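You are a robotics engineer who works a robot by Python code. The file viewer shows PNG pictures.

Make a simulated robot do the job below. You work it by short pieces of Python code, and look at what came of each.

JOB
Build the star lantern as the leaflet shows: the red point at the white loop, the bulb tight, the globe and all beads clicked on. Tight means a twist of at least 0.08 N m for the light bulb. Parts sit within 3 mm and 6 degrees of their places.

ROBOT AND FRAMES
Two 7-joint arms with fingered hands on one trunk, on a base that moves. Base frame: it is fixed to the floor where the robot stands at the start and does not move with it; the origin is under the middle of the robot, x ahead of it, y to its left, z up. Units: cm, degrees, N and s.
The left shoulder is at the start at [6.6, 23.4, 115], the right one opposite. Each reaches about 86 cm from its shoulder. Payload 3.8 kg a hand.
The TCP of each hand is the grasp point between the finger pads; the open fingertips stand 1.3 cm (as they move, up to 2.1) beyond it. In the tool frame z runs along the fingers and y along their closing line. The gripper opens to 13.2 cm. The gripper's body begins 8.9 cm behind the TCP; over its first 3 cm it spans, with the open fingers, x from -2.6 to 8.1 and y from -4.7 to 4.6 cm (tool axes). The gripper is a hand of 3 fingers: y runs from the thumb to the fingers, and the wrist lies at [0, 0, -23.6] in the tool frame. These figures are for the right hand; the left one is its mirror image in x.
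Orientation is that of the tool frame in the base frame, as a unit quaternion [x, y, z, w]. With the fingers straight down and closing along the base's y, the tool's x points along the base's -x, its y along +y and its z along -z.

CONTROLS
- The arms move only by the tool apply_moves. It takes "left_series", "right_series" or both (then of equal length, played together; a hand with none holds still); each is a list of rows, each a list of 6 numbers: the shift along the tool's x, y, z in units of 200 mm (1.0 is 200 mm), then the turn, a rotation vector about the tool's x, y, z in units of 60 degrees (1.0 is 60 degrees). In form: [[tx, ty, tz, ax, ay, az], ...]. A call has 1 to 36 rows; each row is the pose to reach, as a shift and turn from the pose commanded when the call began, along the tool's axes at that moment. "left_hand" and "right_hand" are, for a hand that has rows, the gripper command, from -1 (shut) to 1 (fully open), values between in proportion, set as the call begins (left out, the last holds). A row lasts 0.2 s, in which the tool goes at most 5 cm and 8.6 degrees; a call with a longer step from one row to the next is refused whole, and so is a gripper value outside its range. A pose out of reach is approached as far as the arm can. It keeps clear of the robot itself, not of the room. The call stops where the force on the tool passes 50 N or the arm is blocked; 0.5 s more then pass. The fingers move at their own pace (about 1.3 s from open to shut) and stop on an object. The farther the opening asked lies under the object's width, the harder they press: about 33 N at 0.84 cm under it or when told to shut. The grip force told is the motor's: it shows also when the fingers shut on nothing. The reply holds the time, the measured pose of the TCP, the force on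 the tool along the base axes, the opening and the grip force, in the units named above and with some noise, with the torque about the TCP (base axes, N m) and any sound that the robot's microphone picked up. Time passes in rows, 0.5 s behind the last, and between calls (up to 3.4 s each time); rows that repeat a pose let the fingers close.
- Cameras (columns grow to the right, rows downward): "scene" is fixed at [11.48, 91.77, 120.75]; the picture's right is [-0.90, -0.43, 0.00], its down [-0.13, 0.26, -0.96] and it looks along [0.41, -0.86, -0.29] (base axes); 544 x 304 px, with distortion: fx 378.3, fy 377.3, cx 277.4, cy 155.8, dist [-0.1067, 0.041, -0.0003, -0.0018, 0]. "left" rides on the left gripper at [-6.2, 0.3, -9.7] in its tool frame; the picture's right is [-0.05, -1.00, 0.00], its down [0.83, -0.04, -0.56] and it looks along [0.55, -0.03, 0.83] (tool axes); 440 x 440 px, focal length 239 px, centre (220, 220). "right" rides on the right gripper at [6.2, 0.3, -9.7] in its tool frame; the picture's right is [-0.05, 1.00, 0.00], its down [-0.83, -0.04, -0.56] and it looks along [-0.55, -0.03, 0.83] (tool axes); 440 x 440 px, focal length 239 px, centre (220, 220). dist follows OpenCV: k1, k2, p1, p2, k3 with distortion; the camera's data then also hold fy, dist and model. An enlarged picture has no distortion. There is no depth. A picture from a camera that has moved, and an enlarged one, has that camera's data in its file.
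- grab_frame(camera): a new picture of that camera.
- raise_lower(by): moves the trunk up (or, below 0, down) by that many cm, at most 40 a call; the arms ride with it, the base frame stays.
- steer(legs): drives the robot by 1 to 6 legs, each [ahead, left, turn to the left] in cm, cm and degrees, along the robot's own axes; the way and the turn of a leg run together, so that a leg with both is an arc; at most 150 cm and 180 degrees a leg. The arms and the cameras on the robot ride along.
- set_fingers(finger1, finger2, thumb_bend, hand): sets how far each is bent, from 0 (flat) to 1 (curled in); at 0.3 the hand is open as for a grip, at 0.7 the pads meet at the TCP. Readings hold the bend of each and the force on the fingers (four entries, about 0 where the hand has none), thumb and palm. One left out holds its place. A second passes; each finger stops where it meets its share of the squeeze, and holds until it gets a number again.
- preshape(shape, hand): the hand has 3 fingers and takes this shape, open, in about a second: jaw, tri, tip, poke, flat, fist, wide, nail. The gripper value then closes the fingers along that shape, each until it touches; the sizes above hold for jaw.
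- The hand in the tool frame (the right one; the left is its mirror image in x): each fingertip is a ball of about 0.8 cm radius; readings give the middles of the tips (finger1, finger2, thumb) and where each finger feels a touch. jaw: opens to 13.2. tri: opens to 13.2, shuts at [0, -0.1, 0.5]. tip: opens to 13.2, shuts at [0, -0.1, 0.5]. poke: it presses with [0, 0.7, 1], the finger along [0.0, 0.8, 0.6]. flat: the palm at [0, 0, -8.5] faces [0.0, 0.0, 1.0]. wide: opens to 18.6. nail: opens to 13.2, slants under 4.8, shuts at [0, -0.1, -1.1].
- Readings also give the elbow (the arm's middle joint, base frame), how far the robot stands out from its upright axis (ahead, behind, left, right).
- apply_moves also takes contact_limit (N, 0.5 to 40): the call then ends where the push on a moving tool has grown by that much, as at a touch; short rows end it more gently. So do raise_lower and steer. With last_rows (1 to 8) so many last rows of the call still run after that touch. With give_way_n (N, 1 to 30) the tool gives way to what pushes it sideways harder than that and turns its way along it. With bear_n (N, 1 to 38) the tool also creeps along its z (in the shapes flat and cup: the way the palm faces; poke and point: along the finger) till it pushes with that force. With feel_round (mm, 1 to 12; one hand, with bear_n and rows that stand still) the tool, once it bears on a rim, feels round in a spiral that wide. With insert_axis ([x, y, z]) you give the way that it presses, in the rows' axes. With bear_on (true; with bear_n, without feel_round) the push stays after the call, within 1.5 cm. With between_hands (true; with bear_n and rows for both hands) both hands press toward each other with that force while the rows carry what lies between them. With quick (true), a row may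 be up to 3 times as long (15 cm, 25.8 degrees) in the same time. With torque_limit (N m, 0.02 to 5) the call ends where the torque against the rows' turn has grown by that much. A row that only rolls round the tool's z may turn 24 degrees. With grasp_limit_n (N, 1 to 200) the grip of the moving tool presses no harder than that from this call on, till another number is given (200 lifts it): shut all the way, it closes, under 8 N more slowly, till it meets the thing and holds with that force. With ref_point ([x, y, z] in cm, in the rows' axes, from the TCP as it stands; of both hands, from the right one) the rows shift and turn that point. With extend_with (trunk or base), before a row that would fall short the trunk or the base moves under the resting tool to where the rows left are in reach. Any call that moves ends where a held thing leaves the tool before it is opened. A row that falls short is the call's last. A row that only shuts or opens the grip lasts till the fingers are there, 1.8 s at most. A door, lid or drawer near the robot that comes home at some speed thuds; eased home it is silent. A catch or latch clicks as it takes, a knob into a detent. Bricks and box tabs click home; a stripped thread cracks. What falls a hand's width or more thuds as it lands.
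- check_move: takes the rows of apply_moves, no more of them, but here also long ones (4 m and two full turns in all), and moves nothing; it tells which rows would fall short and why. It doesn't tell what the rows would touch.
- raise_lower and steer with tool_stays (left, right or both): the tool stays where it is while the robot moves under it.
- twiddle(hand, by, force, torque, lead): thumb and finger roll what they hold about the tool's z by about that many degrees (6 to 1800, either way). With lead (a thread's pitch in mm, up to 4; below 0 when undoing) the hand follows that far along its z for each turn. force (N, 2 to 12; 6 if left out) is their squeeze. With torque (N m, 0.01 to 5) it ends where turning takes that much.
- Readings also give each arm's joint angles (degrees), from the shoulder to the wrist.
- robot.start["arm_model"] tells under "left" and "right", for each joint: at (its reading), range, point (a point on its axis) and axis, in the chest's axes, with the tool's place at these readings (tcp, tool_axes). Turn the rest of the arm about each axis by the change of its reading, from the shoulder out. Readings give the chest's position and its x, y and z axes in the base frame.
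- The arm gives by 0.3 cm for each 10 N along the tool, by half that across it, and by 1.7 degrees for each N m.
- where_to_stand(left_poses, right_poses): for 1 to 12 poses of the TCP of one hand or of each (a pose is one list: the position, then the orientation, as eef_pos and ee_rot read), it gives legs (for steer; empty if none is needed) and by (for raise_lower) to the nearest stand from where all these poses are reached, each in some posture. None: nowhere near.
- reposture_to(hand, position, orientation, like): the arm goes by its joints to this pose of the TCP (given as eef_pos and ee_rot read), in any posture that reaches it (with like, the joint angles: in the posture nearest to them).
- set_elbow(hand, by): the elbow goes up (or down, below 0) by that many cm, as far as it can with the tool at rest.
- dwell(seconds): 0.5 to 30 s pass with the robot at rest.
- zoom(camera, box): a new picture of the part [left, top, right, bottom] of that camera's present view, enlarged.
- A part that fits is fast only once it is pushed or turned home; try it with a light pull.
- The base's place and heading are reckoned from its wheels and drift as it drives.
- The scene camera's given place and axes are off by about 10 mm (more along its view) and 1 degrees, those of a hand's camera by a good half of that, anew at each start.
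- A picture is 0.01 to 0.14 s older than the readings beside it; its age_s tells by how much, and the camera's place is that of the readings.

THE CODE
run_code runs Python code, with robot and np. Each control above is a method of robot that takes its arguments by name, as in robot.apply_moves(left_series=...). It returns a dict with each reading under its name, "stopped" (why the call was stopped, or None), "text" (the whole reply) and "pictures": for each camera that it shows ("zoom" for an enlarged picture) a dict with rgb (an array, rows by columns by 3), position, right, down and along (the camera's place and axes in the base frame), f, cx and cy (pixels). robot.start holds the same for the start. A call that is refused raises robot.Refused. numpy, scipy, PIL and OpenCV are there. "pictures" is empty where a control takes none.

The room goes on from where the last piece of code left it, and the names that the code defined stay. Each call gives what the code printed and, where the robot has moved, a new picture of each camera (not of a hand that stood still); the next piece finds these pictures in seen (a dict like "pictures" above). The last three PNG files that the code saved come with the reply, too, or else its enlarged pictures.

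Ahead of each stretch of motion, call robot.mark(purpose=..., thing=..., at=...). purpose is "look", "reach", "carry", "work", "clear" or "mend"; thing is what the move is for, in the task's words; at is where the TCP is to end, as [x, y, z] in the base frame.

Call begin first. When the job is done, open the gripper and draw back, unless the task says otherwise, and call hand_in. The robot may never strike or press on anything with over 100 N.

Request:
begin()

```text
The code runs in /workdir/runs/start0.
t: 0.0
left_eef_pos: [43.96, -1.89, 108.24]
left_ee_rot: [-0.001, 1.0, 0.0, 0.0]
left_contact_force: [-0.8, 0.1, 0.6]
left_torque: [0.04, -0.02, 0.01]
left_opening: 13.17
left_grasp_force: 0.1
left_shape: jaw
left_bend: [0.3, 0.3, 0.3]
left_finger forces: [0.0, 0.1, 0.0, 0.0, 0.0, 0.0]
left_fingertips: [[-1.16, 7.37, 0.49], [1.18, 7.35, 0.52], [0.01, -7.52, 0.34]]
left_joint angles: [123.8, 37.9, -68.1, 89.6, -71.6, 100.5, -8.1]
left_elbow: [37.08, 26.45, 125.84]
right_eef_pos: [27.59, -37.31, 110.4]
right_ee_rot: [0.0, 1.0, 0.001, 0.0]
right_contact_force: [0.0, -0.1, -0.3]
right_torque: [-0.03, 0.02, -0.01]
right_opening: 13.18
right_grasp_force: 0.1
right_shape: jaw
right_bend: [0.3, 0.3, 0.3]
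right_finger forces: [0.1, 0.1, 0.0, 0.0, 0.0, 0.1]
right_fingertips: [[1.22, 7.43, 0.55], [-1.21, 7.4, 0.47], [0.03, -7.48, 0.4]]
right_joint angles: [2.2, 100.5, 56.8, 123.9, -57.3, 115.1, 138.7]
right_elbow: [8.62, -55.82, 120.17]
trunk travel left (down, up): [-43.0, 5.2]
robot x, y, heading: [-0.21, 0.12, -0.2]
stands out: [52.6, 28.0, 32.5, 62.6]
chest position: [2.11, -0.05, 113.31]
chest axes: [[0.9442, 0.0, -0.3294], [0.0, 1.0, 0.0], [0.3294, 0.0, 0.9442]]
at 0 s; pictures: scene, right, left
```

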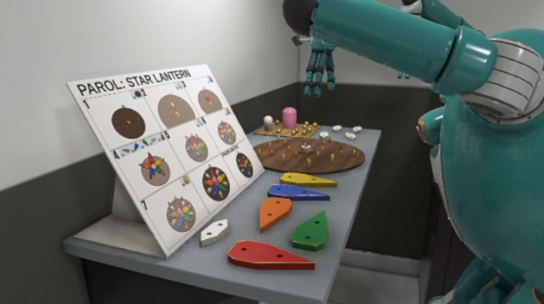

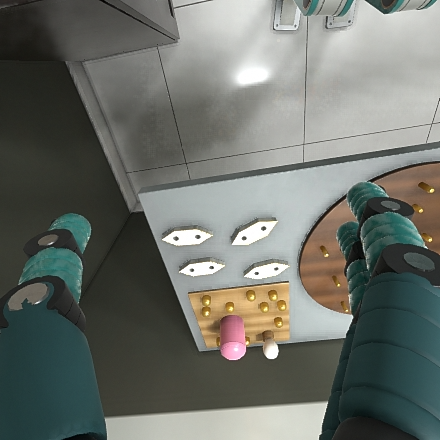

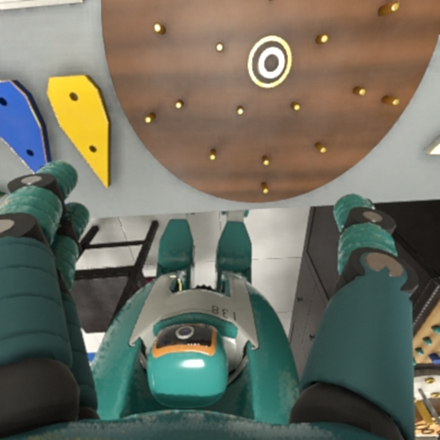

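```python
from PIL import Image
import pprint
print(robot.start.keys())
for k,v in robot.start['pictures'].items():
    print(k,{a:(b if a!='rgb' else b.shape) for a,b in v.items()})
pprint.pprint(robot.start['arm_model'])
r=robot.zoom(camera='scene',box=[60,55,270,265])
print(r['text'])
print({a:(b if a!='rgb' else b.shape) for a,b in r['pictures']['zoom'].items()})
```

```text
dict_keys(['stopped', 'text', 't', 'left_eef_pos', 'left_ee_rot', 'left_contact_force', 'left_torque', 'left_opening', 'left_grasp_force', 'left_shape', 'left_bend', 'left_finger forces', 'left_fingertips', 'left_joint angles', 'left_elbow', 'right_eef_pos', 'right_ee_rot', 'right_contact_force', 'right_torque', 'right_opening', 'right_grasp_force', 'right_shape', 'right_bend', 'right_finger forces', 'right_fingertips', 'right_joint angles', 'right_elbow', 'trunk travel left (down, up)', 'robot x, y, heading', 'stands out', 'chest position', 'chest axes', 'pictures', 'arm_model'])
scene {'position': array([ 11.48,  91.77, 120.75]), 'right': array([-0.9009, -0.4341,  0.    ]), 'down': array([-0.1275,  0.2646, -0.9559]), 'along': array([ 0.4149, -0.8612, -0.2937]), 'f': 378.3, 'cx': 277.4, 'cy': 155.8, 'fy': 377.3, 'dist': array([-0.1067,  0.041 , -0.0003, -0.0018,  0.    ]), 'model': 'radial', 'age_s': 0.039, 'rgb': (304, 544, 3)}
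right {'position': array([ 21.34, -37.29, 120.18]), 'right': array([ 0.055 ,  0.9985, -0.0035]), 'down': array([ 0.8307, -0.0438,  0.5549]), 'along': array([ 0.5539, -0.0335, -0.8319]), 'f': 238.8, 'cx': 220.0, 'cy': 220.0, 'age_s': 0.051, 'rgb': (440, 440, 3)}
left {'position': array([ 50.11,  -1.8 , 118.17]), 'right': array([ 0.0538, -0.9986,  0.0019]), 'down': array([-0.8302, -0.0436,  0.5557]), 'along': array([-0.5549, -0.0315, -0.8313]), 'f': 238.8, 'cx': 220.0, 'cy': 220.0, 'age_s': 0.046, 'rgb': (440, 440, 3)}
{'left': {'at': [123.78, 37.91, -68.09, 89.58, -71.59, 100.52, -8.08],
          'axis': [[0.0, -0.9553, -0.2955],
                   [-0.556, -0.2456, 0.794],
                   [-0.7774, -0.1844, -0.6014],
                   [0.6256, -0.1272, -0.7697],
                   [-0.071, 0.9732, -0.2186],
                   [0.9347, 0.1414, 0.3261],
                   [-0.3294, 0.0004, 0.9442]],
          'point': [[2.0, 17.39, 0.0],
                    [3.7, 23.35, 3.03],
                    [11.21, 25.14, 8.85],
                    [28.95, 26.41, 23.06],
                    [31.93, 17.71, 26.91],
                    [33.36, -1.98, 31.34],
                    [35.18, -1.99, 26.14]],
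          'range': [[-66.0, 170.0],
                    [-23.0, 147.0],
                    [-147.0, 147.0],
                    [2.0, 144.0],
                    [-164.0, 164.0],
                    [-115.0, 115.0],
                    [-172.0, 172.0]],
          'slides': [False, False, False, False, False, False, False],
          'tcp': [41.15, -1.99, 9.02],
          'tool_axes': [[-0.9442, -0.0009, -0.3294],
                        [-0.0007, 1.0, -0.0007],
                        [0.3294, -0.0004, -0.9442]]},
 'right': {'at': [2.18, 100.46, 56.83, 123.95, -57.26, 115.1, 138.7],
           'axis': [[0.0, -0.9553, 0.2955],
                    [-0.9993, -0.0112, -0.0363],
                    [0.0045, -0.9834, 0.1817],
                    [-0.8571, 0.0898, 0.5072],
                    [0.4248, 0.6802, 0.5974],
                    [-0.7086, 0.6605, -0.2482],
                    [0.33, -0.0006, -0.944]],
           'point': [[2.0, -17.39, 0.0],
                     [2.08, -24.29, 0.0],
                     [2.12, -33.8, 1.76],
                     [3.75, -55.53, 8.35],
                     [8.65, -51.2, 15.88],
                     [17.25, -37.44, 27.97],
                     [19.06, -37.44, 22.77]],
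           'range': [[-66.0, 170.0],
                     [-23.0, 147.0],
                     [-147.0, 147.0],
                     [2.0, 144.0],
                     [-164.0, 164.0],
                     [-115.0, 115.0],
                     [-172.0, 172.0]],
           'slides': [False, False, False, False, False, False, False],
           'tcp': [25.05, -37.45, 5.65],
           'tool_axes': [[-0.944, 0.0008, -0.33],
                         [0.0009, 1.0, -0.0004],
                         [0.33, -0.0006, -0.944]]}}
1.40 times; it has an f, cx and cy of its own
{'position': array([ 11.48,  91.77, 120.75]), 'right': array([-0.9009, -0.4341,  0.    ]), 'down': array([-0.1275,  0.2646, -0.9559]), 'along': array([ 0.4149, -0.8612, -0.2937]), 'f': 531.4, 'cx': 414.4, 'cy': 147.2, 'age_s': 0.039, 'rgb': (307, 544, 3)}
at 0 s; pictures: 002_zoom.png
```

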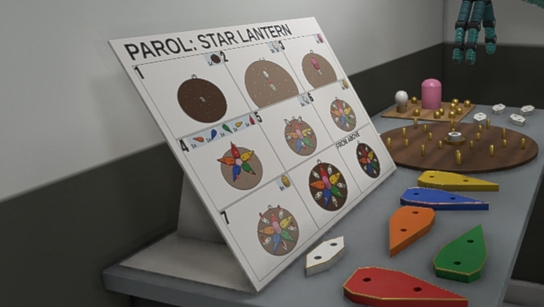

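```python
def Z(cam,box,name=None,scale=1):
    r=robot.zoom(camera=cam,box=box)
    p=r['pictures']['zoom']
    im=Image.fromarray(p['rgb'])
    if scale!=1: im=im.resize((int(im.width*scale),int(im.height*scale)),Image.LANCZOS)
    if name: im.save(name)
    return p
a=Z('scene',[75,80,175,145],'z1.png',2)
a=Z('scene',[150,70,250,135],'z2.png',2)
a=Z('scene',[105,130,205,195],'z3.png',2)
```

```text
at 0 s; pictures: z1.png, z2.png, z3.png
```

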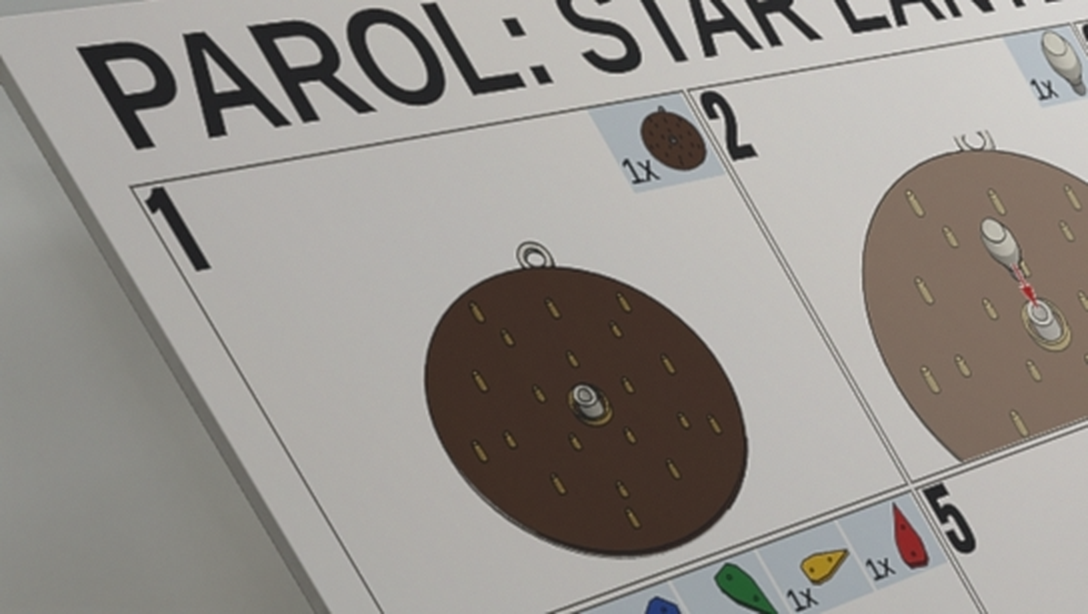

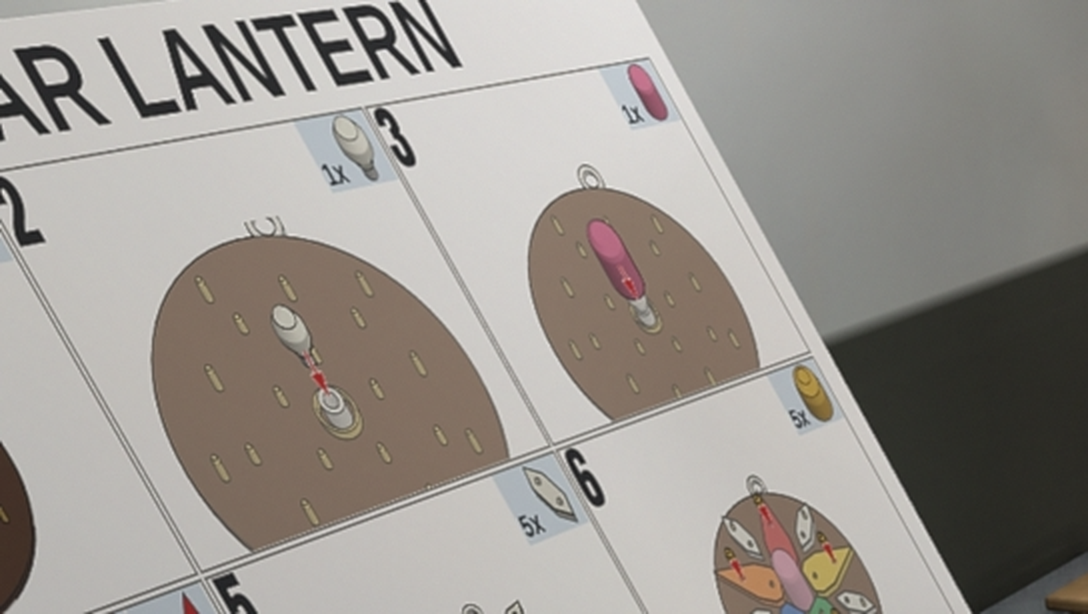

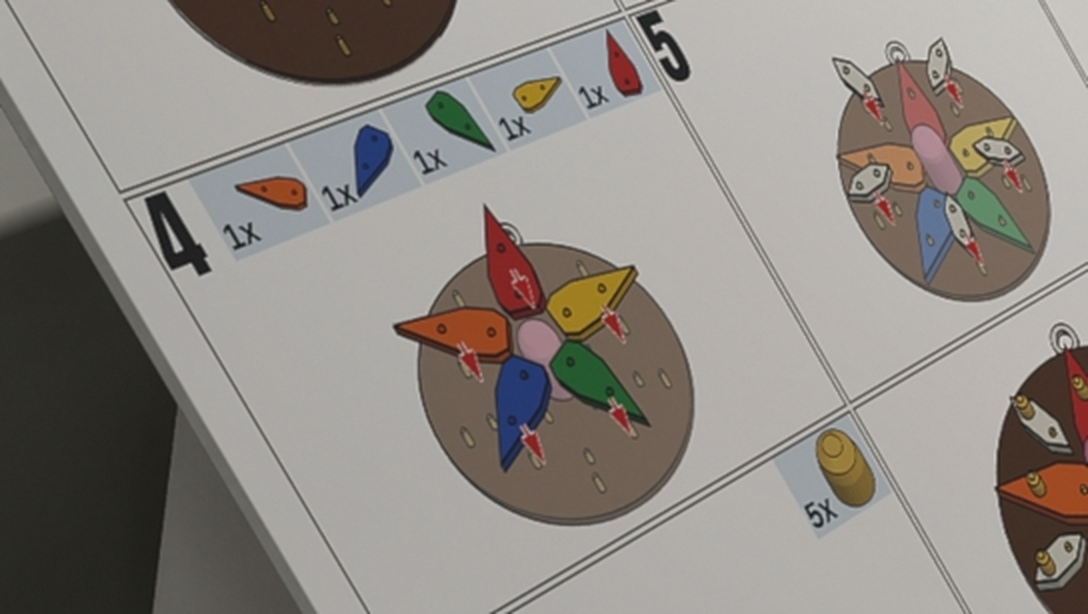

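```python
a=Z('scene',[165,110,255,165],'z1.png',2)
a=Z('scene',[130,178,230,243],'z2.png',2)
a=Z('scene',[180,145,270,205],'z3.png',2)
```

```text
at 0 s; pictures: z1.png, z2.png, z3.png
```

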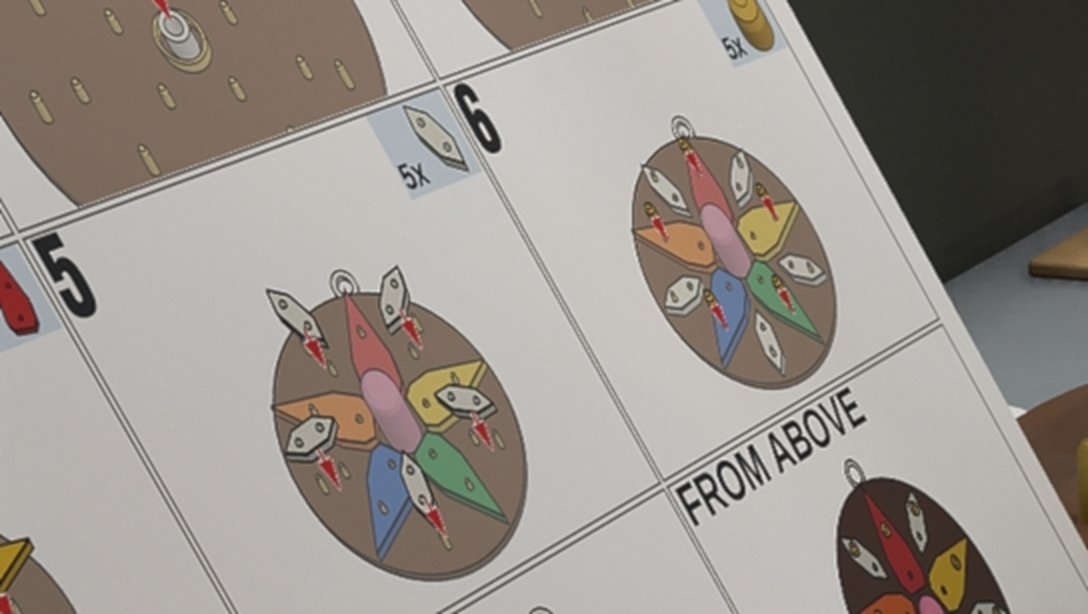

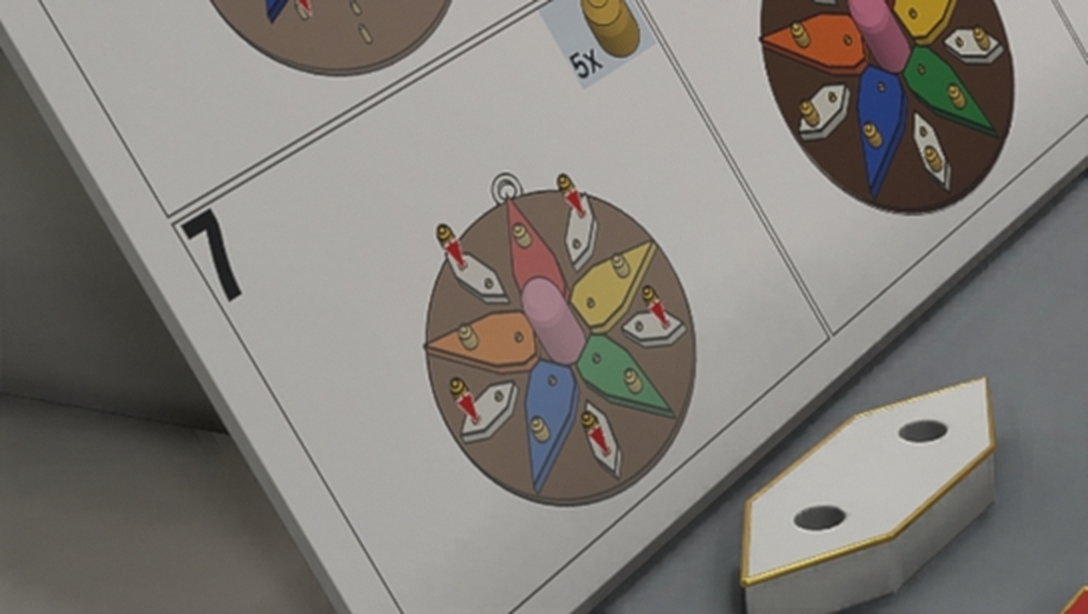

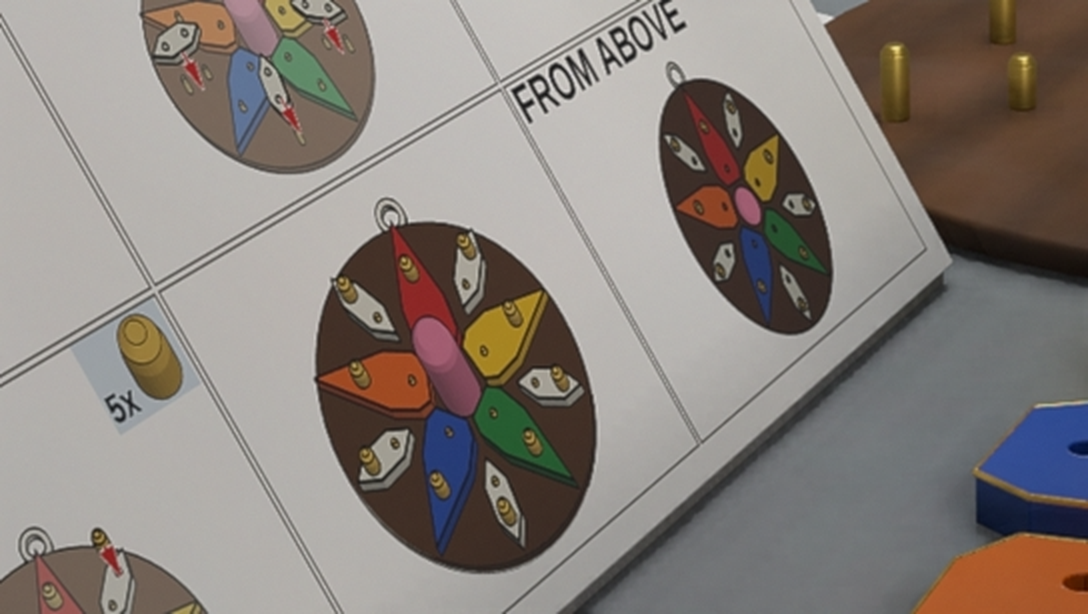

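```python
a=Z('scene',[245,100,375,175],'z1.png',2)
a=Z('scene',[190,165,350,275],'z2.png',2)
a=Z('scene',[250,100,330,145],'z3.png',2)
```

```text
at 0 s; pictures: z1.png, z2.png, z3.png
```

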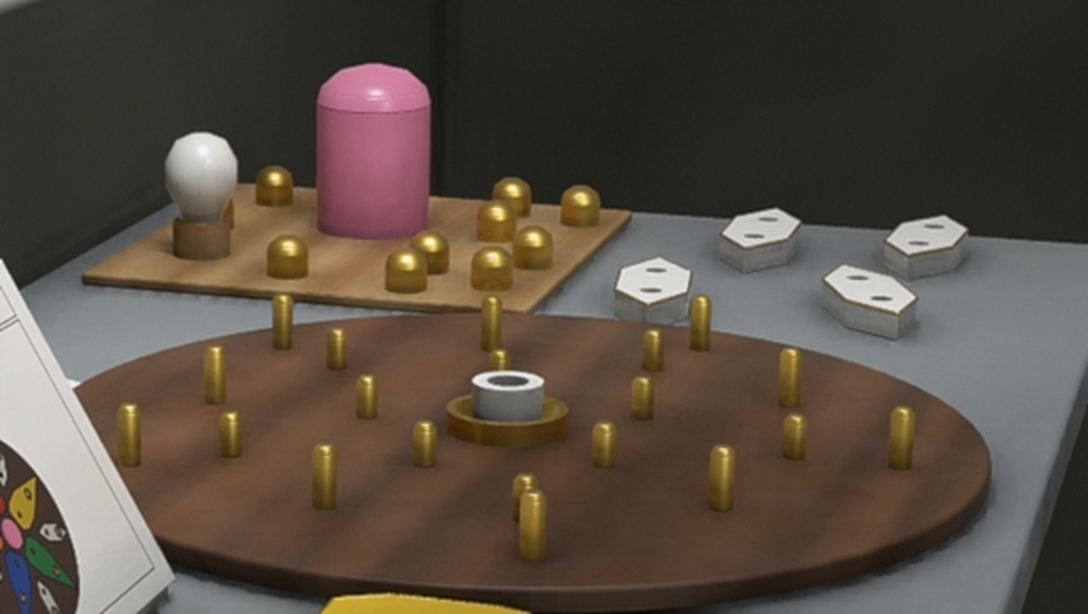

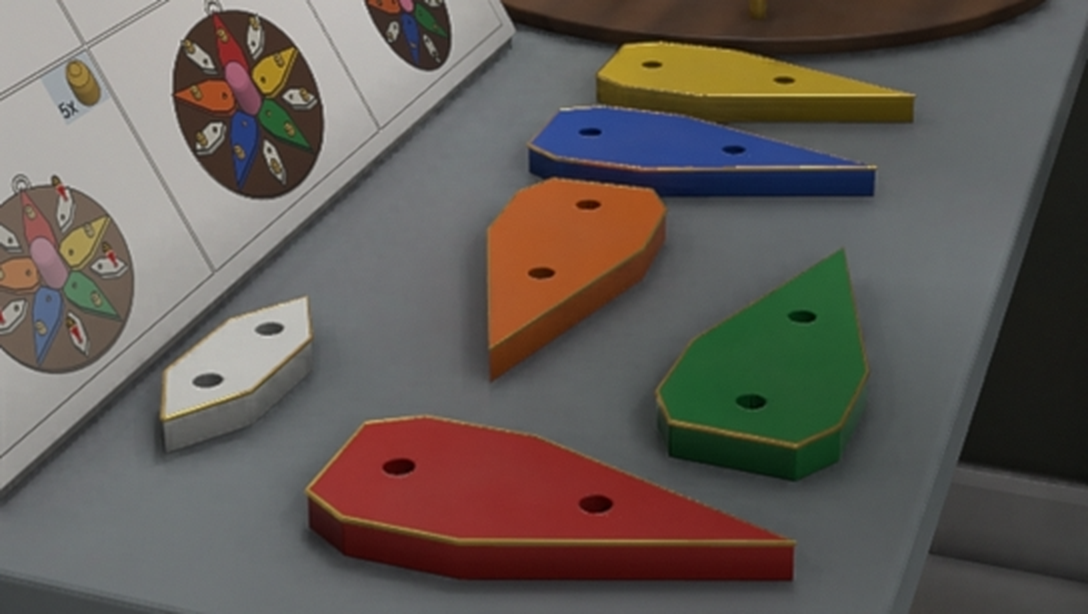

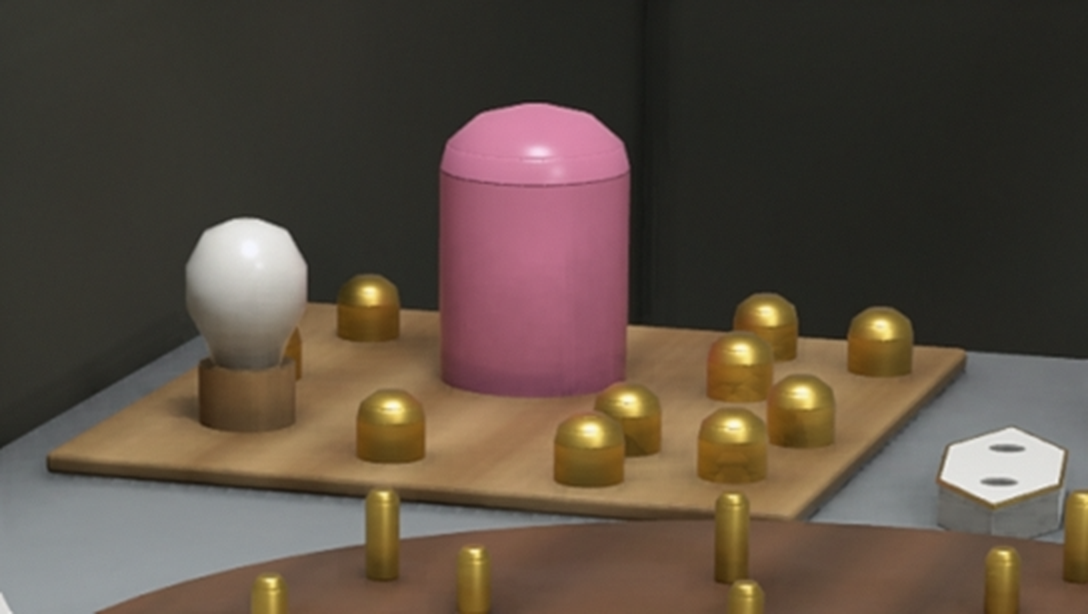

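```python
a=Z('right',[180,265,300,385],'z1.png',2)
a=Z('right',[150,190,310,350],'z2.png',2)
a=Z('left',[100,0,440,240],'z3.png',2)
print(a['rgb'].shape)
```

```text
(440, 440, 3)
at 0 s; pictures: z1.png, z2.png, z3.png
```

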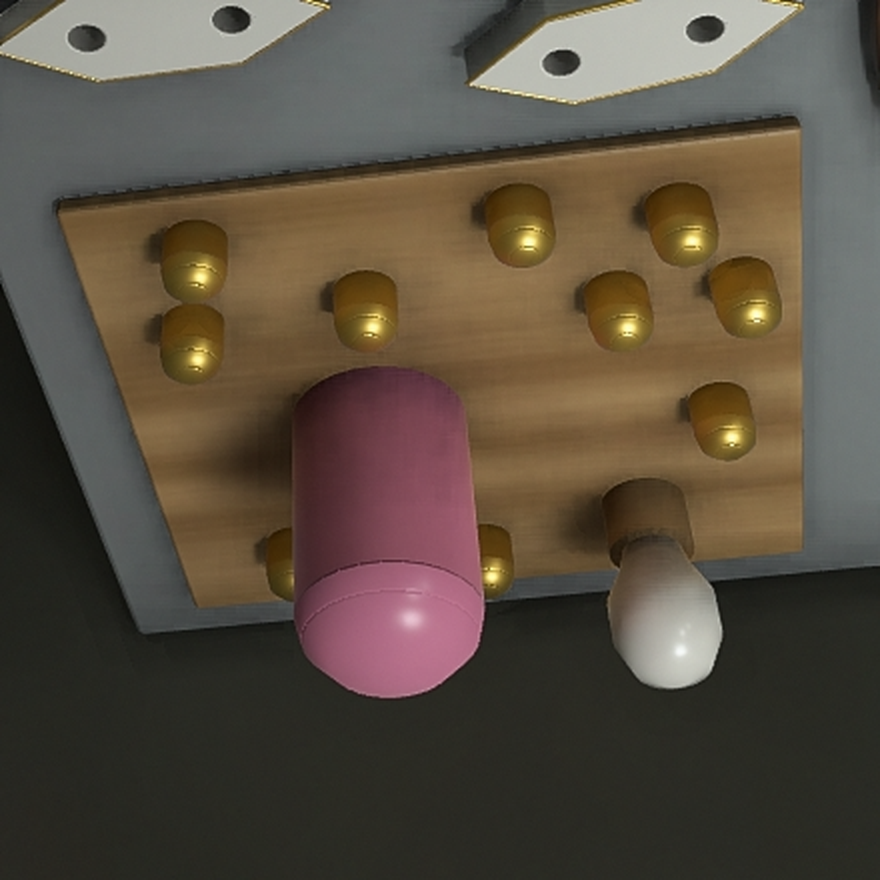

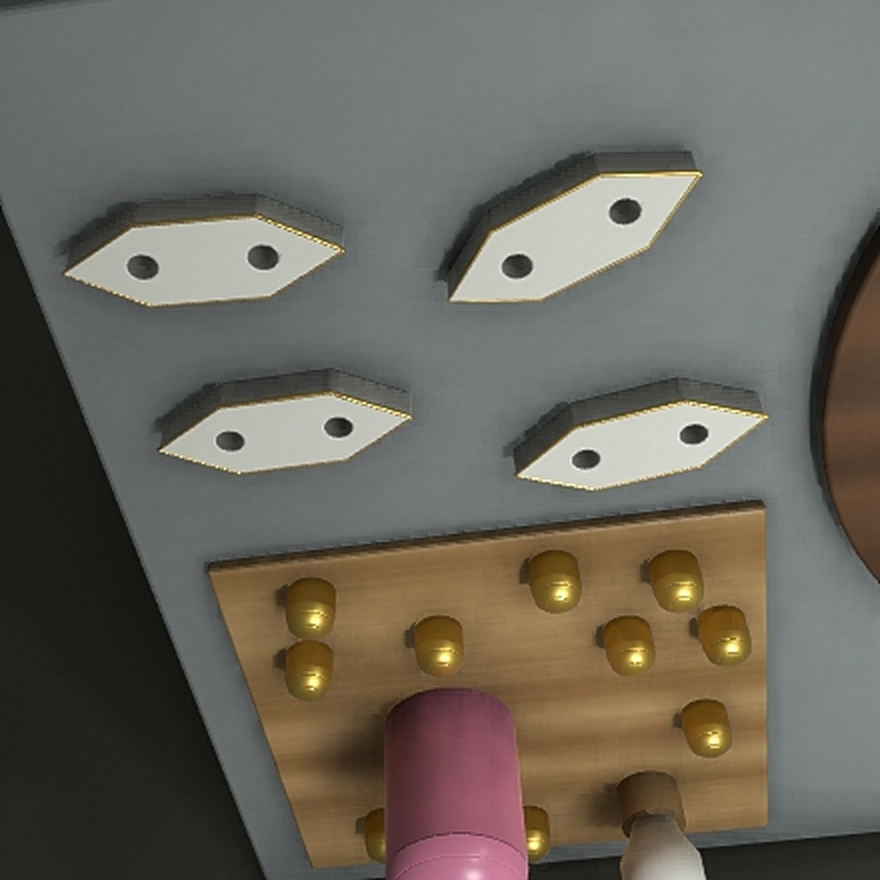

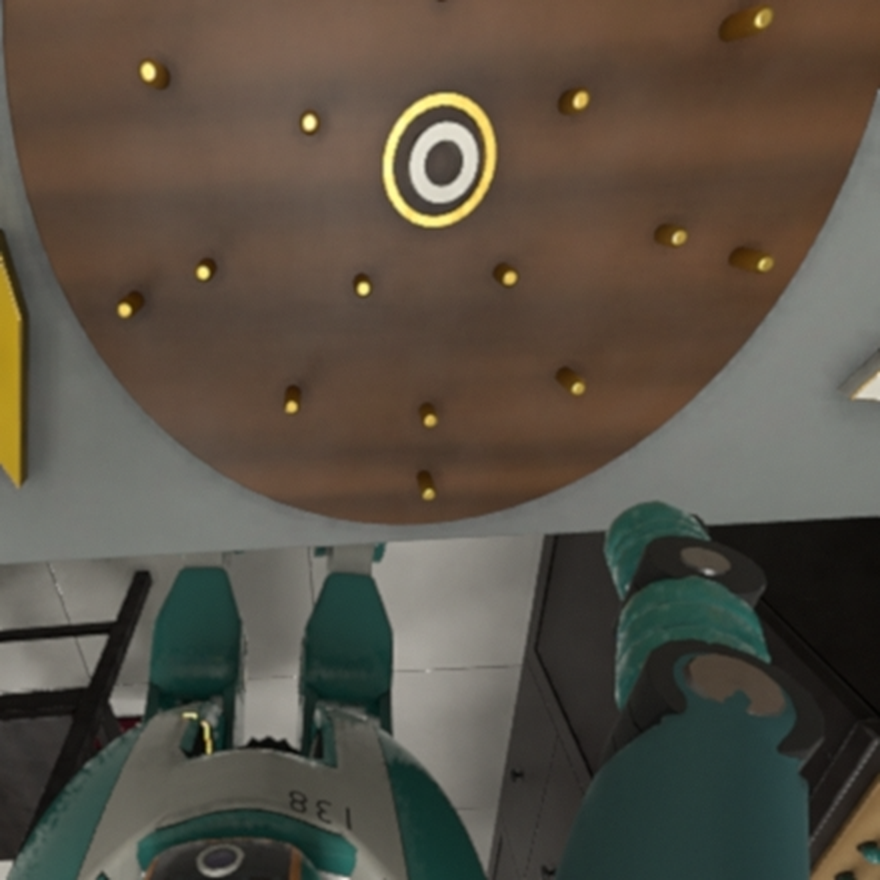

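```python
import cv2, pickle, time
from scipy.spatial.transform import Rotation as Rot
from scipy.optimize import least_squares
np.set_printoptions(precision=3,suppress=True,linewidth=160)
def camR(p): # columns: right, down, along (orthonormalised)
    M=np.array([p['right'],p['down'],p['along']],float).T
    U,_,Vt=np.linalg.svd(M); return U@Vt
def mosaic(cam,box,zf=4):
    # returns undistorted stitched picture of box (orig px) at zoom zf
    W,H=(544,304) if cam=='scene' else (440,440)
    tw,th=W/zf,H/zf
    l,t,r,b=box
    nx=max(1,int(np.ceil((r-l)/(tw*0.92)))); ny=max(1,int(np.ceil((b-t)/(th*0.92))))
    xs=np.linspace(l,max(l,r-tw),nx) if nx>1 else [(l+r)/2-tw/2]
    ys=np.linspace(t,max(t,b-th),ny) if ny>1 else [(t+b)/2-th/2]
    tiles=[]
    for y in ys:
        for x in xs:
            x=min(max(x,0),W-tw); y=min(max(y,0),H-th)
            p=robot.zoom(camera=cam,box=[float(x),float(y),float(x+tw),float(y+th)])['pictures']['zoom']
            tiles.append(p)
    f=np.median([p['f'] for p in tiles])
    ex=[]
    for p in tiles:
        h,w=p['rgb'].shape[:2]
        ex.append([(-p['cx'])/p['f'],(-p['cy'])/p['f'],(w-p['cx'])/p['f'],(h-p['cy'])/p['f']])
    ex=np.array(ex); x0,y0=ex[:,0].min(),ex[:,1].min(); x1,y1=ex[:,2].max(),ex[:,3].max()
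    cx,cy=-x0*f,-y0*f
    w,h=int(round((x1-x0)*f)),int(round((y1-y0)*f))
    out=np.zeros((h,w,3),np.float32); wt=np.zeros((h,w),np.float32)
    for p in tiles:
        s=f/p['f']; A=np.array([[s,0,cx-s*p['cx']],[0,s,cy-s*p['cy']]])
        hh,ww=p['rgb'].shape[:2]
        m=np.minimum(np.minimum(np.arange(ww)+1,ww-np.arange(ww))[None,:],np.minimum(np.arange(hh)+1,hh-np.arange(hh))[:,None]).astype(np.float32)**2
        im=cv2.warpAffine(p['rgb'].astype(np.float32),A,(w,h),flags=cv2.INTER_LINEAR,borderMode=cv2.BORDER_REPLICATE)
        mm=cv2.warpAffine(m,A,(w,h))
        out+=im*mm[...,None]; wt+=mm
    out=(out/np.maximum(wt,1e-6)[...,None]).clip(0,255).astype(np.uint8)
    q=dict(rgb=out,f=f,cx=cx,cy=cy,cam=cam,position=np.mean([p['position'] for p in tiles],0),
           right=np.mean([p['right'] for p in tiles],0),down=np.mean([p['down'] for p in tiles],0),along=np.mean([p['along'] for p in tiles],0))
    q['spread']=np.std([p['position'] for p in tiles],0)
    return q
def save(p,name,crop=None,scale=1):
    im=p['rgb'] if isinstance(p,dict) else p
    if crop is not None: im=im[crop[1]:crop[3],crop[0]:crop[2]]
    im=Image.fromarray(im)
    if scale!=1: im=im.resize((int(im.width*scale),int(im.height*scale)),Image.LANCZOS)
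    im.save(name)
t0=time.time()
S0=mosaic('scene',[190,100,385,280],6)
L0=mosaic('left',[0,0,440,220],4)
R0=mosaic('right',[130,150,440,380],4)
print(time.time()-t0)
for p in (S0,L0,R0): print({a:(b if a!='rgb' else b.shape) for a,b in p.items()})
save(S0,'S0.png');save(L0,'L0.png');save(R0,'R0.png')
print(robot.start['left_eef_pos'],robot.start['left_ee_rot'])
```

```text
31.12077569961548
{'rgb': (1091, 1185, 3), 'f': np.float64(2243.75), 'cx': np.float64(528.9564479638009), 'cy': np.float64(336.9690310025499), 'cam': 'scene', 'position': array([ 11.48,  91.77, 120.75]), 'right': array([-0.901, -0.434,  0.   ]), 'down': array([-0.127,  0.265, -0.956]), 'along': array([ 0.415, -0.861, -0.294]), 'spread': array([0., 0., 0.])}
{'rgb': (880, 1760, 3), 'f': np.float64(955.1), 'cx': np.float64(880.0), 'cy': np.float64(880.0), 'cam': 'left', 'position': array([ 50.11,  -1.8 , 118.17]), 'right': array([ 0.054, -0.999,  0.002]), 'down': array([-0.83 , -0.044,  0.556]), 'along': array([-0.555, -0.031, -0.831]), 'spread': array([0., 0., 0.])}
{'rgb': (920, 1240, 3), 'f': np.float64(955.1), 'cx': np.float64(360.0), 'cy': np.float64(280.0), 'cam': 'right', 'position': array([ 21.34, -37.29, 120.18]), 'right': array([ 0.055,  0.999, -0.004]), 'down': array([ 0.831, -0.044,  0.555]), 'along': array([ 0.554, -0.033, -0.832]), 'spread': array([0., 0., 0.])}
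[43.96, -1.89, 108.24] [-0.001, 1.0, 0.0, 0.0]
at 0 s; pictures: S0.png, L0.png, R0.png
```

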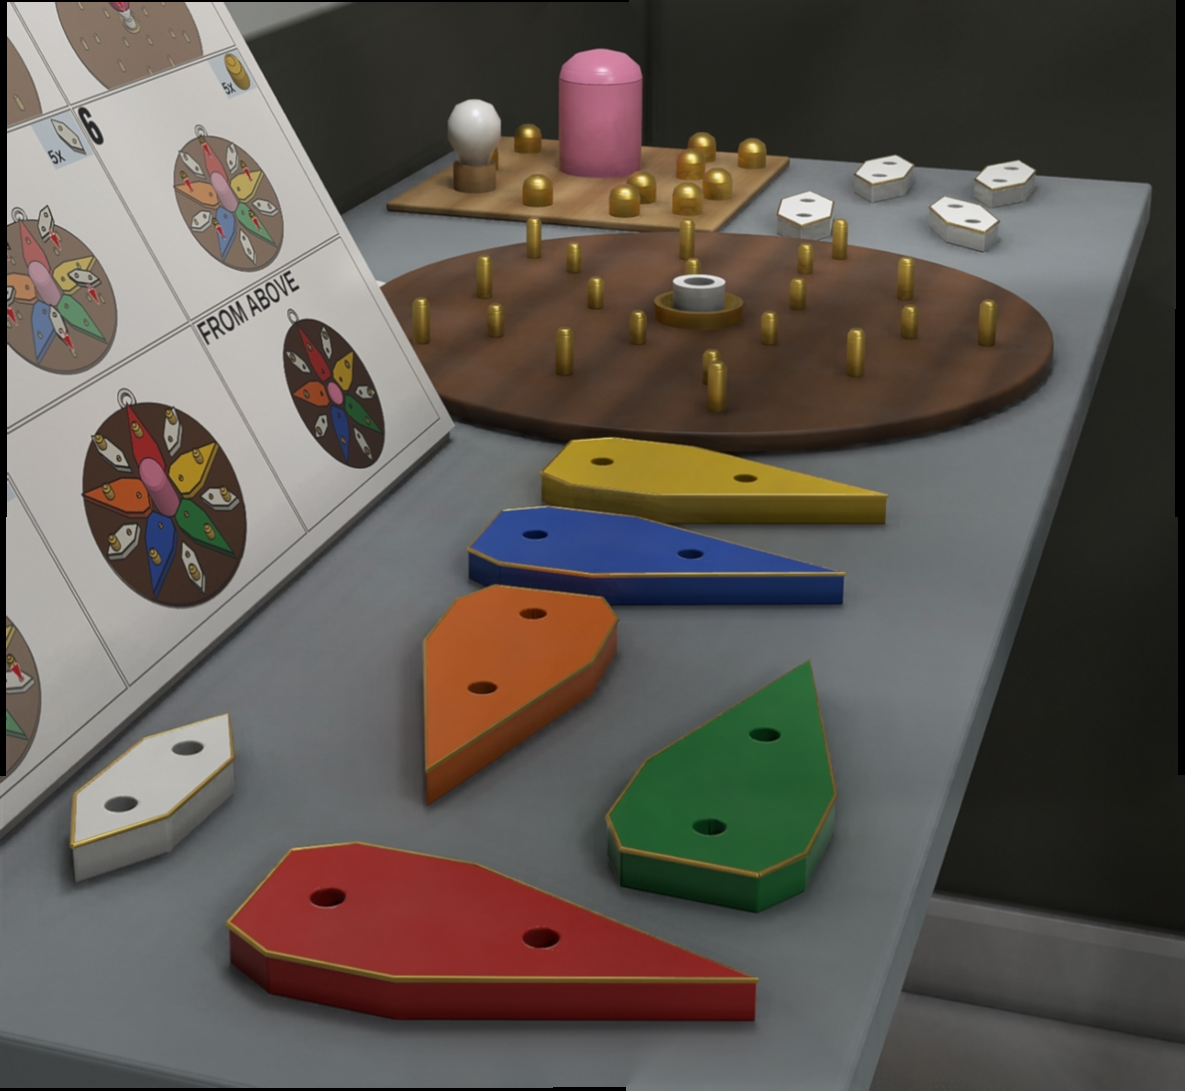

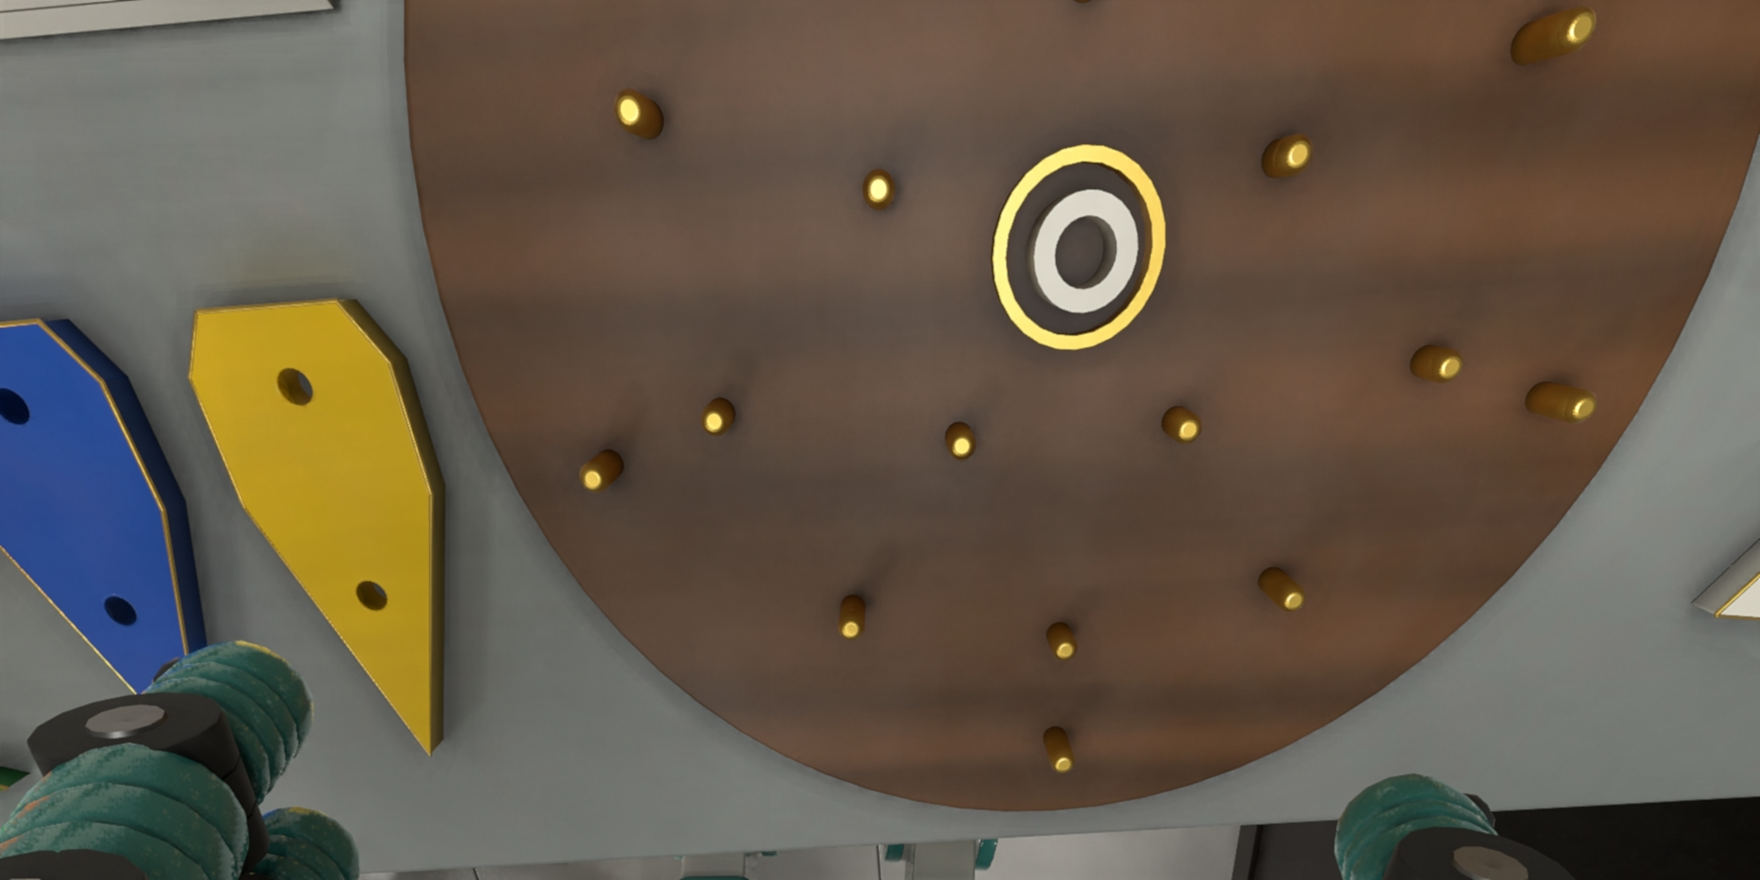

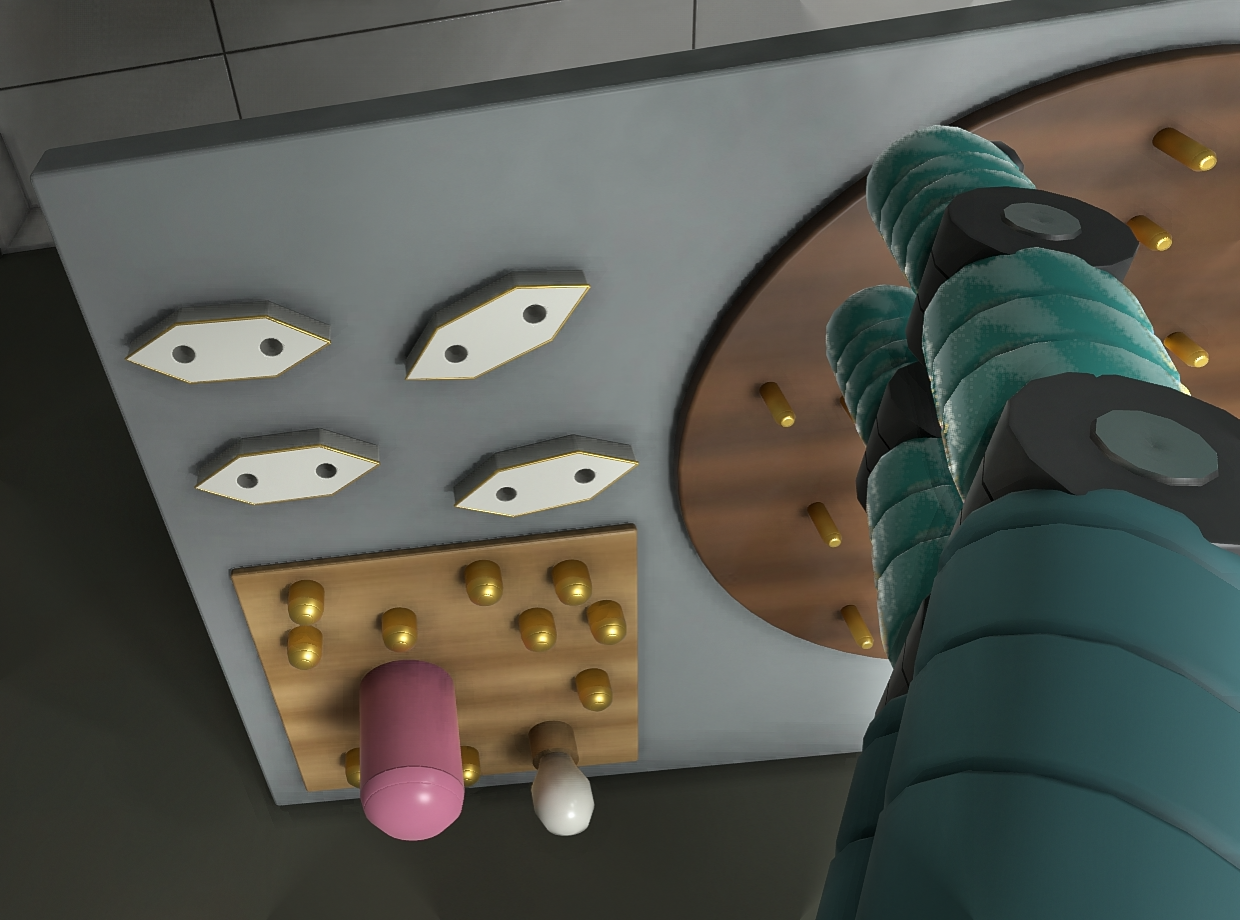

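```python
# nominal camera mounts in tool frame
def Tpose(r,h): return np.array(r[h+'_eef_pos'],float), Rot.from_quat(r[h+'_ee_rot']).as_matrix()
for h,p in (('left',L0),('right',R0)):
    P,R=Tpose(robot.start,h); print(h,R.T@(p['position']-P),'\n',R.T@camR(p))
CAL={'left':np.zeros(6),'right':np.zeros(6),'scene':np.zeros(6)}  # in camera axes: shift (cm), rotvec (rad)
def campose(p,cal=None):
    c=(cal or CAL)[p['cam']]; R=camR(p)
    return p['position']+R@c[:3], R@Rot.from_rotvec(c[3:]).as_matrix()
def proj(p,X,cal=None):
    C,R=campose(p,cal); q=(np.atleast_2d(X)-C)@R
    return np.c_[p['cx']+p['f']*q[:,0]/q[:,2], p['cy']+p['f']*q[:,1]/q[:,2]]
def ray(p,uv,cal=None):
    C,R=campose(p,cal); uv=np.atleast_2d(np.array(uv,float))
    d=np.c_[(uv[:,0]-p['cx'])/p['f'],(uv[:,1]-p['cy'])/p['f'],np.ones(len(uv))]@R.T
    return C,d/np.linalg.norm(d,axis=1,keepdims=True)
def onz(p,uv,z,cal=None):
    C,d=ray(p,uv,cal); return C+d*((z-C[2])/d[:,2])[:,None]
def tri(obs,cal=None):
    A=np.zeros((3,3));b=np.zeros(3);L=[]
    for p,uv in obs:
        C,d=ray(p,uv,cal);d=d[0];M=np.eye(3)-np.outer(d,d);A+=M;b+=M@C;L.append((M,C))
    X=np.linalg.solve(A,b); return X,[round(float(np.linalg.norm(M@(X-C))),3) for M,C in L]
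oL={'2o':(629,110),'2i':(878,189),'8i':(1297,153),'8o':(1580,26),'3i':(714,420),'3o':(592,479),'4i':(961,445),'4o':(850,629),'5i':(1065,649),'5o':(1063,764),'6i':(1188,428),'6o':(1293,600),'7i':(1449,367),'7o':(1583,407),'sock':(1086,251),'Yi':(295,386),'Yo':(371,595),'Yt':(431,755),'Bi':(12,406),'Bo':(120,610)}
oS={'0o':(484,258),'0i':(595,279),'1o':(421,300),'1i':(495,306),'2o':(564,330),'2i':(638,313),'3o':(717,364),'3i':(710,352),'4o':(856,331),'4i':(769,314),'5o':(987,302),'5i':(909,308),'6o':(905,259),'6i':(797,280),'7o':(840,221),'7i':(805,245),'8o':(687,221),'8i':(692,260),'9o':(534,220),'9i':(573,244),'sock':(699,281),
 'Yi':(602,461),'Yo':(745,478),'Yt':(886,494),'Bi':(535,534),'Bo':(690,553),'Oi':(533,613),'Oo':(482,687),'Gi':(709,827),'Go':(764,734),'Ri':(327,897),'Ro':(541,937),'Ea':(187,748),'Eb':(121,803),
 'Aa':(1012,168),'Ab':(998,180),'Ba':(955,206),'Bb':(972,221),'Ca':(889,163),'Cb':(879,175),'Da':(807,201),'Db':(804,214)}
oR={'7o':(787,421),'8o':(834,542),'9o':(867,644),'5o':(1208,163),'5i':(1164,242),'4i':(1201,359),'Aa':(184,354),'Ab':(271,347),'Ba':(456,353),'Bb':(535,314),'Ca':(247,481),'Cb':(326,470),'Da':(506,493),'Db':(584,476)}
for k in oS:
    o=[(p,d[k]) for p,d in ((S0,oS),(L0,oL),(R0,oR)) if k in d]
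    if len(o)>1: print(k,*tri(o))
```

```text
left [-6.15   0.078 -9.93 ] 
 [[-0.052  0.83   0.555]
 [-0.999 -0.042 -0.03 ]
 [-0.002 -0.556  0.831]]
right [ 6.25  0.04 -9.78] 
 [[-0.055 -0.831 -0.554]
 [ 0.998 -0.043 -0.035]
 [ 0.006 -0.555  0.832]]
2o [52.174  3.768 91.301] [0.045, 0.045]
2i [51.003 -1.801 90.768] [0.131, 0.131]
3o [44.306  5.413 91.237] [0.189, 0.189]
3i [45.84   2.218 90.667] [0.169, 0.169]
4o [40.462 -1.605 91.227] [0.326, 0.326]
4i [45.958 -4.99  90.468] [0.457, 0.77, 0.878]
5o [36.784 -9.074 91.059] [0.674, 0.702, 0.887]
5i [40.347 -8.684 90.436] [0.593, 0.726, 0.862]
6o [ 41.968 -14.175  91.306] [0.362, 0.362]
6i [ 46.222 -10.266  90.762] [0.284, 0.284]
7o [ 47.721 -21.119  91.012] [0.457, 0.868, 0.838]
7i [ 47.981 -16.541  90.855] [0.294, 0.294]
8o [ 55.095 -17.621  91.01 ] [0.379, 0.913, 0.851]
8i [ 52.128 -11.324  90.891] [0.185, 0.185]
9o [ 62.811 -15.107  91.197] [0.247, 0.247]
sock [49.993 -6.802 91.177] [0.212, 0.212]
Yi [45.933 13.691 89.304] [0.103, 0.103]
Yo [40.167 13.01  89.252] [0.225, 0.225]
Yt [34.682 12.332 89.194] [0.321, 0.321]
Bi [45.063 21.642 89.187] [0.04, 0.04]
Bo [39.312 20.863 89.16 ] [0.173, 0.173]
Aa [ 44.352 -45.785  89.693] [0.404, 0.404]
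Ab [ 44.296 -42.269  89.627] [0.353, 0.353]
Ba [ 44.977 -34.867  89.575] [0.394, 0.394]
Bb [ 43.165 -31.788  89.573] [0.426, 0.426]
Ca [ 51.754 -44.13   89.613] [0.334, 0.334]
Cb [ 51.299 -40.576  89.599] [0.317, 0.317]
Da [ 53.253 -32.602  89.484] [0.323, 0.323]
Db [ 52.277 -29.201  89.557] [0.33, 0.33]
at 0 s; pictures: none, as the robot has not moved
```

```python
def pegs(b):
    cx,cy,phi,zs,zt,r1,r2,r3,r4,zk=b; P={}
    for k in range(10):
        a=np.radians(phi+36*k); u=np.array([np.cos(a),np.sin(a)])
        ri,ro=(r1,r2) if k%2==0 else (r3,r4)
        P[f'{k}i']=np.r_[cx+ri*u[0],cy+ri*u[1],zs]; P[f'{k}o']=np.r_[cx+ro*u[0],cy+ro*u[1],zt]
    P['sock']=np.array([cx,cy,zk]); return P
OBS=[(S0,oS),(L0,oL),(R0,oR)]
flat=[k for k in oS if k[0] in 'YBOGREACD']
def unpack(x):
    cal={'left':x[0:6],'right':x[6:12],'scene':x[12:18]}; P=pegs(x[18:28]); zf,zr=x[28:30]
    for i,k in enumerate(flat): P[k]=np.r_[x[30+2*i:32+2*i], zf if k[1] in 'iot' else zr]
    return cal,P
def res(x):
    cal,P=unpack(x); r=[]
    for p,d in OBS:
        ks=list(d); r.append(((proj(p,np.array([P[k] for k in ks]),cal)-np.array([d[k] for k in ks]))/1.0).ravel())
    r+= [x[0:3]/0.35,x[3:6]/0.007,x[6:9]/0.35,x[9:12]/0.007,x[12:15]/0.9,x[15:18]/0.012]
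    return np.concatenate(r)
x0=np.r_[np.zeros(18),50,-7,5,90.6,91.2,5,10.7,10,13.6,91.2,89.2,89.4,np.concatenate([onz(S0,oS[k],89.2)[0,:2] for k in flat])]
s=least_squares(res,x0,loss='soft_l1'); cal,P=unpack(s.x)
print(np.sqrt(np.mean(s.fun**2)),cal,s.x[18:30])
cov=np.linalg.inv(s.jac.T@s.jac); print(np.sqrt(np.diag(cov))[:30])
for k in flat: print(k,P[k])
for a,b in [('Yi','Yo'),('Bi','Bo'),('Oi','Oo'),('Gi','Go'),('Ri','Ro'),('Aa','Ab'),('Ba','Bb'),('Ca','Cb'),('Da','Db'),('Ea','Eb')]:
    d=P[b]-P[a]; print(a,np.linalg.norm(d).round(2),np.degrees(np.arctan2(d[1],d[0])).round(1))
CAL.update(cal); B=s.x[18:28].copy(); P0=P
```

```text
0.4687430350506788 {'left': array([ 0.164, -0.091, -0.51 , -0.004, -0.003, -0.002]), 'right': array([ 0.142, -0.656, -0.092,  0.006,  0.014, -0.005]), 'scene': array([-0.328,  0.642,  0.465, -0.   , -0.002,  0.   ])} [50.417 -6.963  6.935 89.977 90.591  5.263 11.147 10.324 13.967 90.379 88.74  88.741]
[0.304 0.294 0.532 0.004 0.003 0.004 0.342 0.594 0.292 0.003 0.005 0.004 0.594 0.543 0.849 0.001 0.005 0.002 0.437 0.299 0.274 0.504 0.501 0.044 0.091 0.084
 0.112 0.505 0.51  0.511]
Yi [46.112 14.224 88.74 ]
Yo [40.274 13.532 88.74 ]
Yt [34.748 12.811 88.74 ]
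Bi [45.169 22.357 88.74 ]
Bo [39.359 21.586 88.74 ]
Oi [42.176 28.77  88.74 ]
Oo [41.17  34.557 88.74 ]
Gi [31.538 39.628 88.74 ]
Go [32.085 33.718 88.74 ]
Ri [39.203 47.368 88.74 ]
Ro [33.342 46.653 88.74 ]
Ea [47.207 42.008 88.741]
Eb [47.011 45.594 88.741]
Aa [ 44.536 -45.21   88.741]
Ab [ 44.399 -41.603  88.741]
Ba [ 45.033 -34.031  88.741]
Bb [ 43.195 -30.898  88.741]
Ca [ 51.907 -43.403  88.741]
Cb [ 51.415 -39.787  88.741]
Da [ 53.268 -31.629  88.741]
Db [ 52.306 -28.168  88.741]
Yi 5.88 -173.2
Bi 5.86 -172.4
Oi 5.87 99.9
Gi 5.94 -84.7
Ri 5.9 -173.1
Aa 3.61 92.2
Ba 3.63 120.4
Ca 3.65 97.8
Da 3.59 105.5
Ea 3.59 93.1
at 0 s; pictures: none, as the robot has not moved
```

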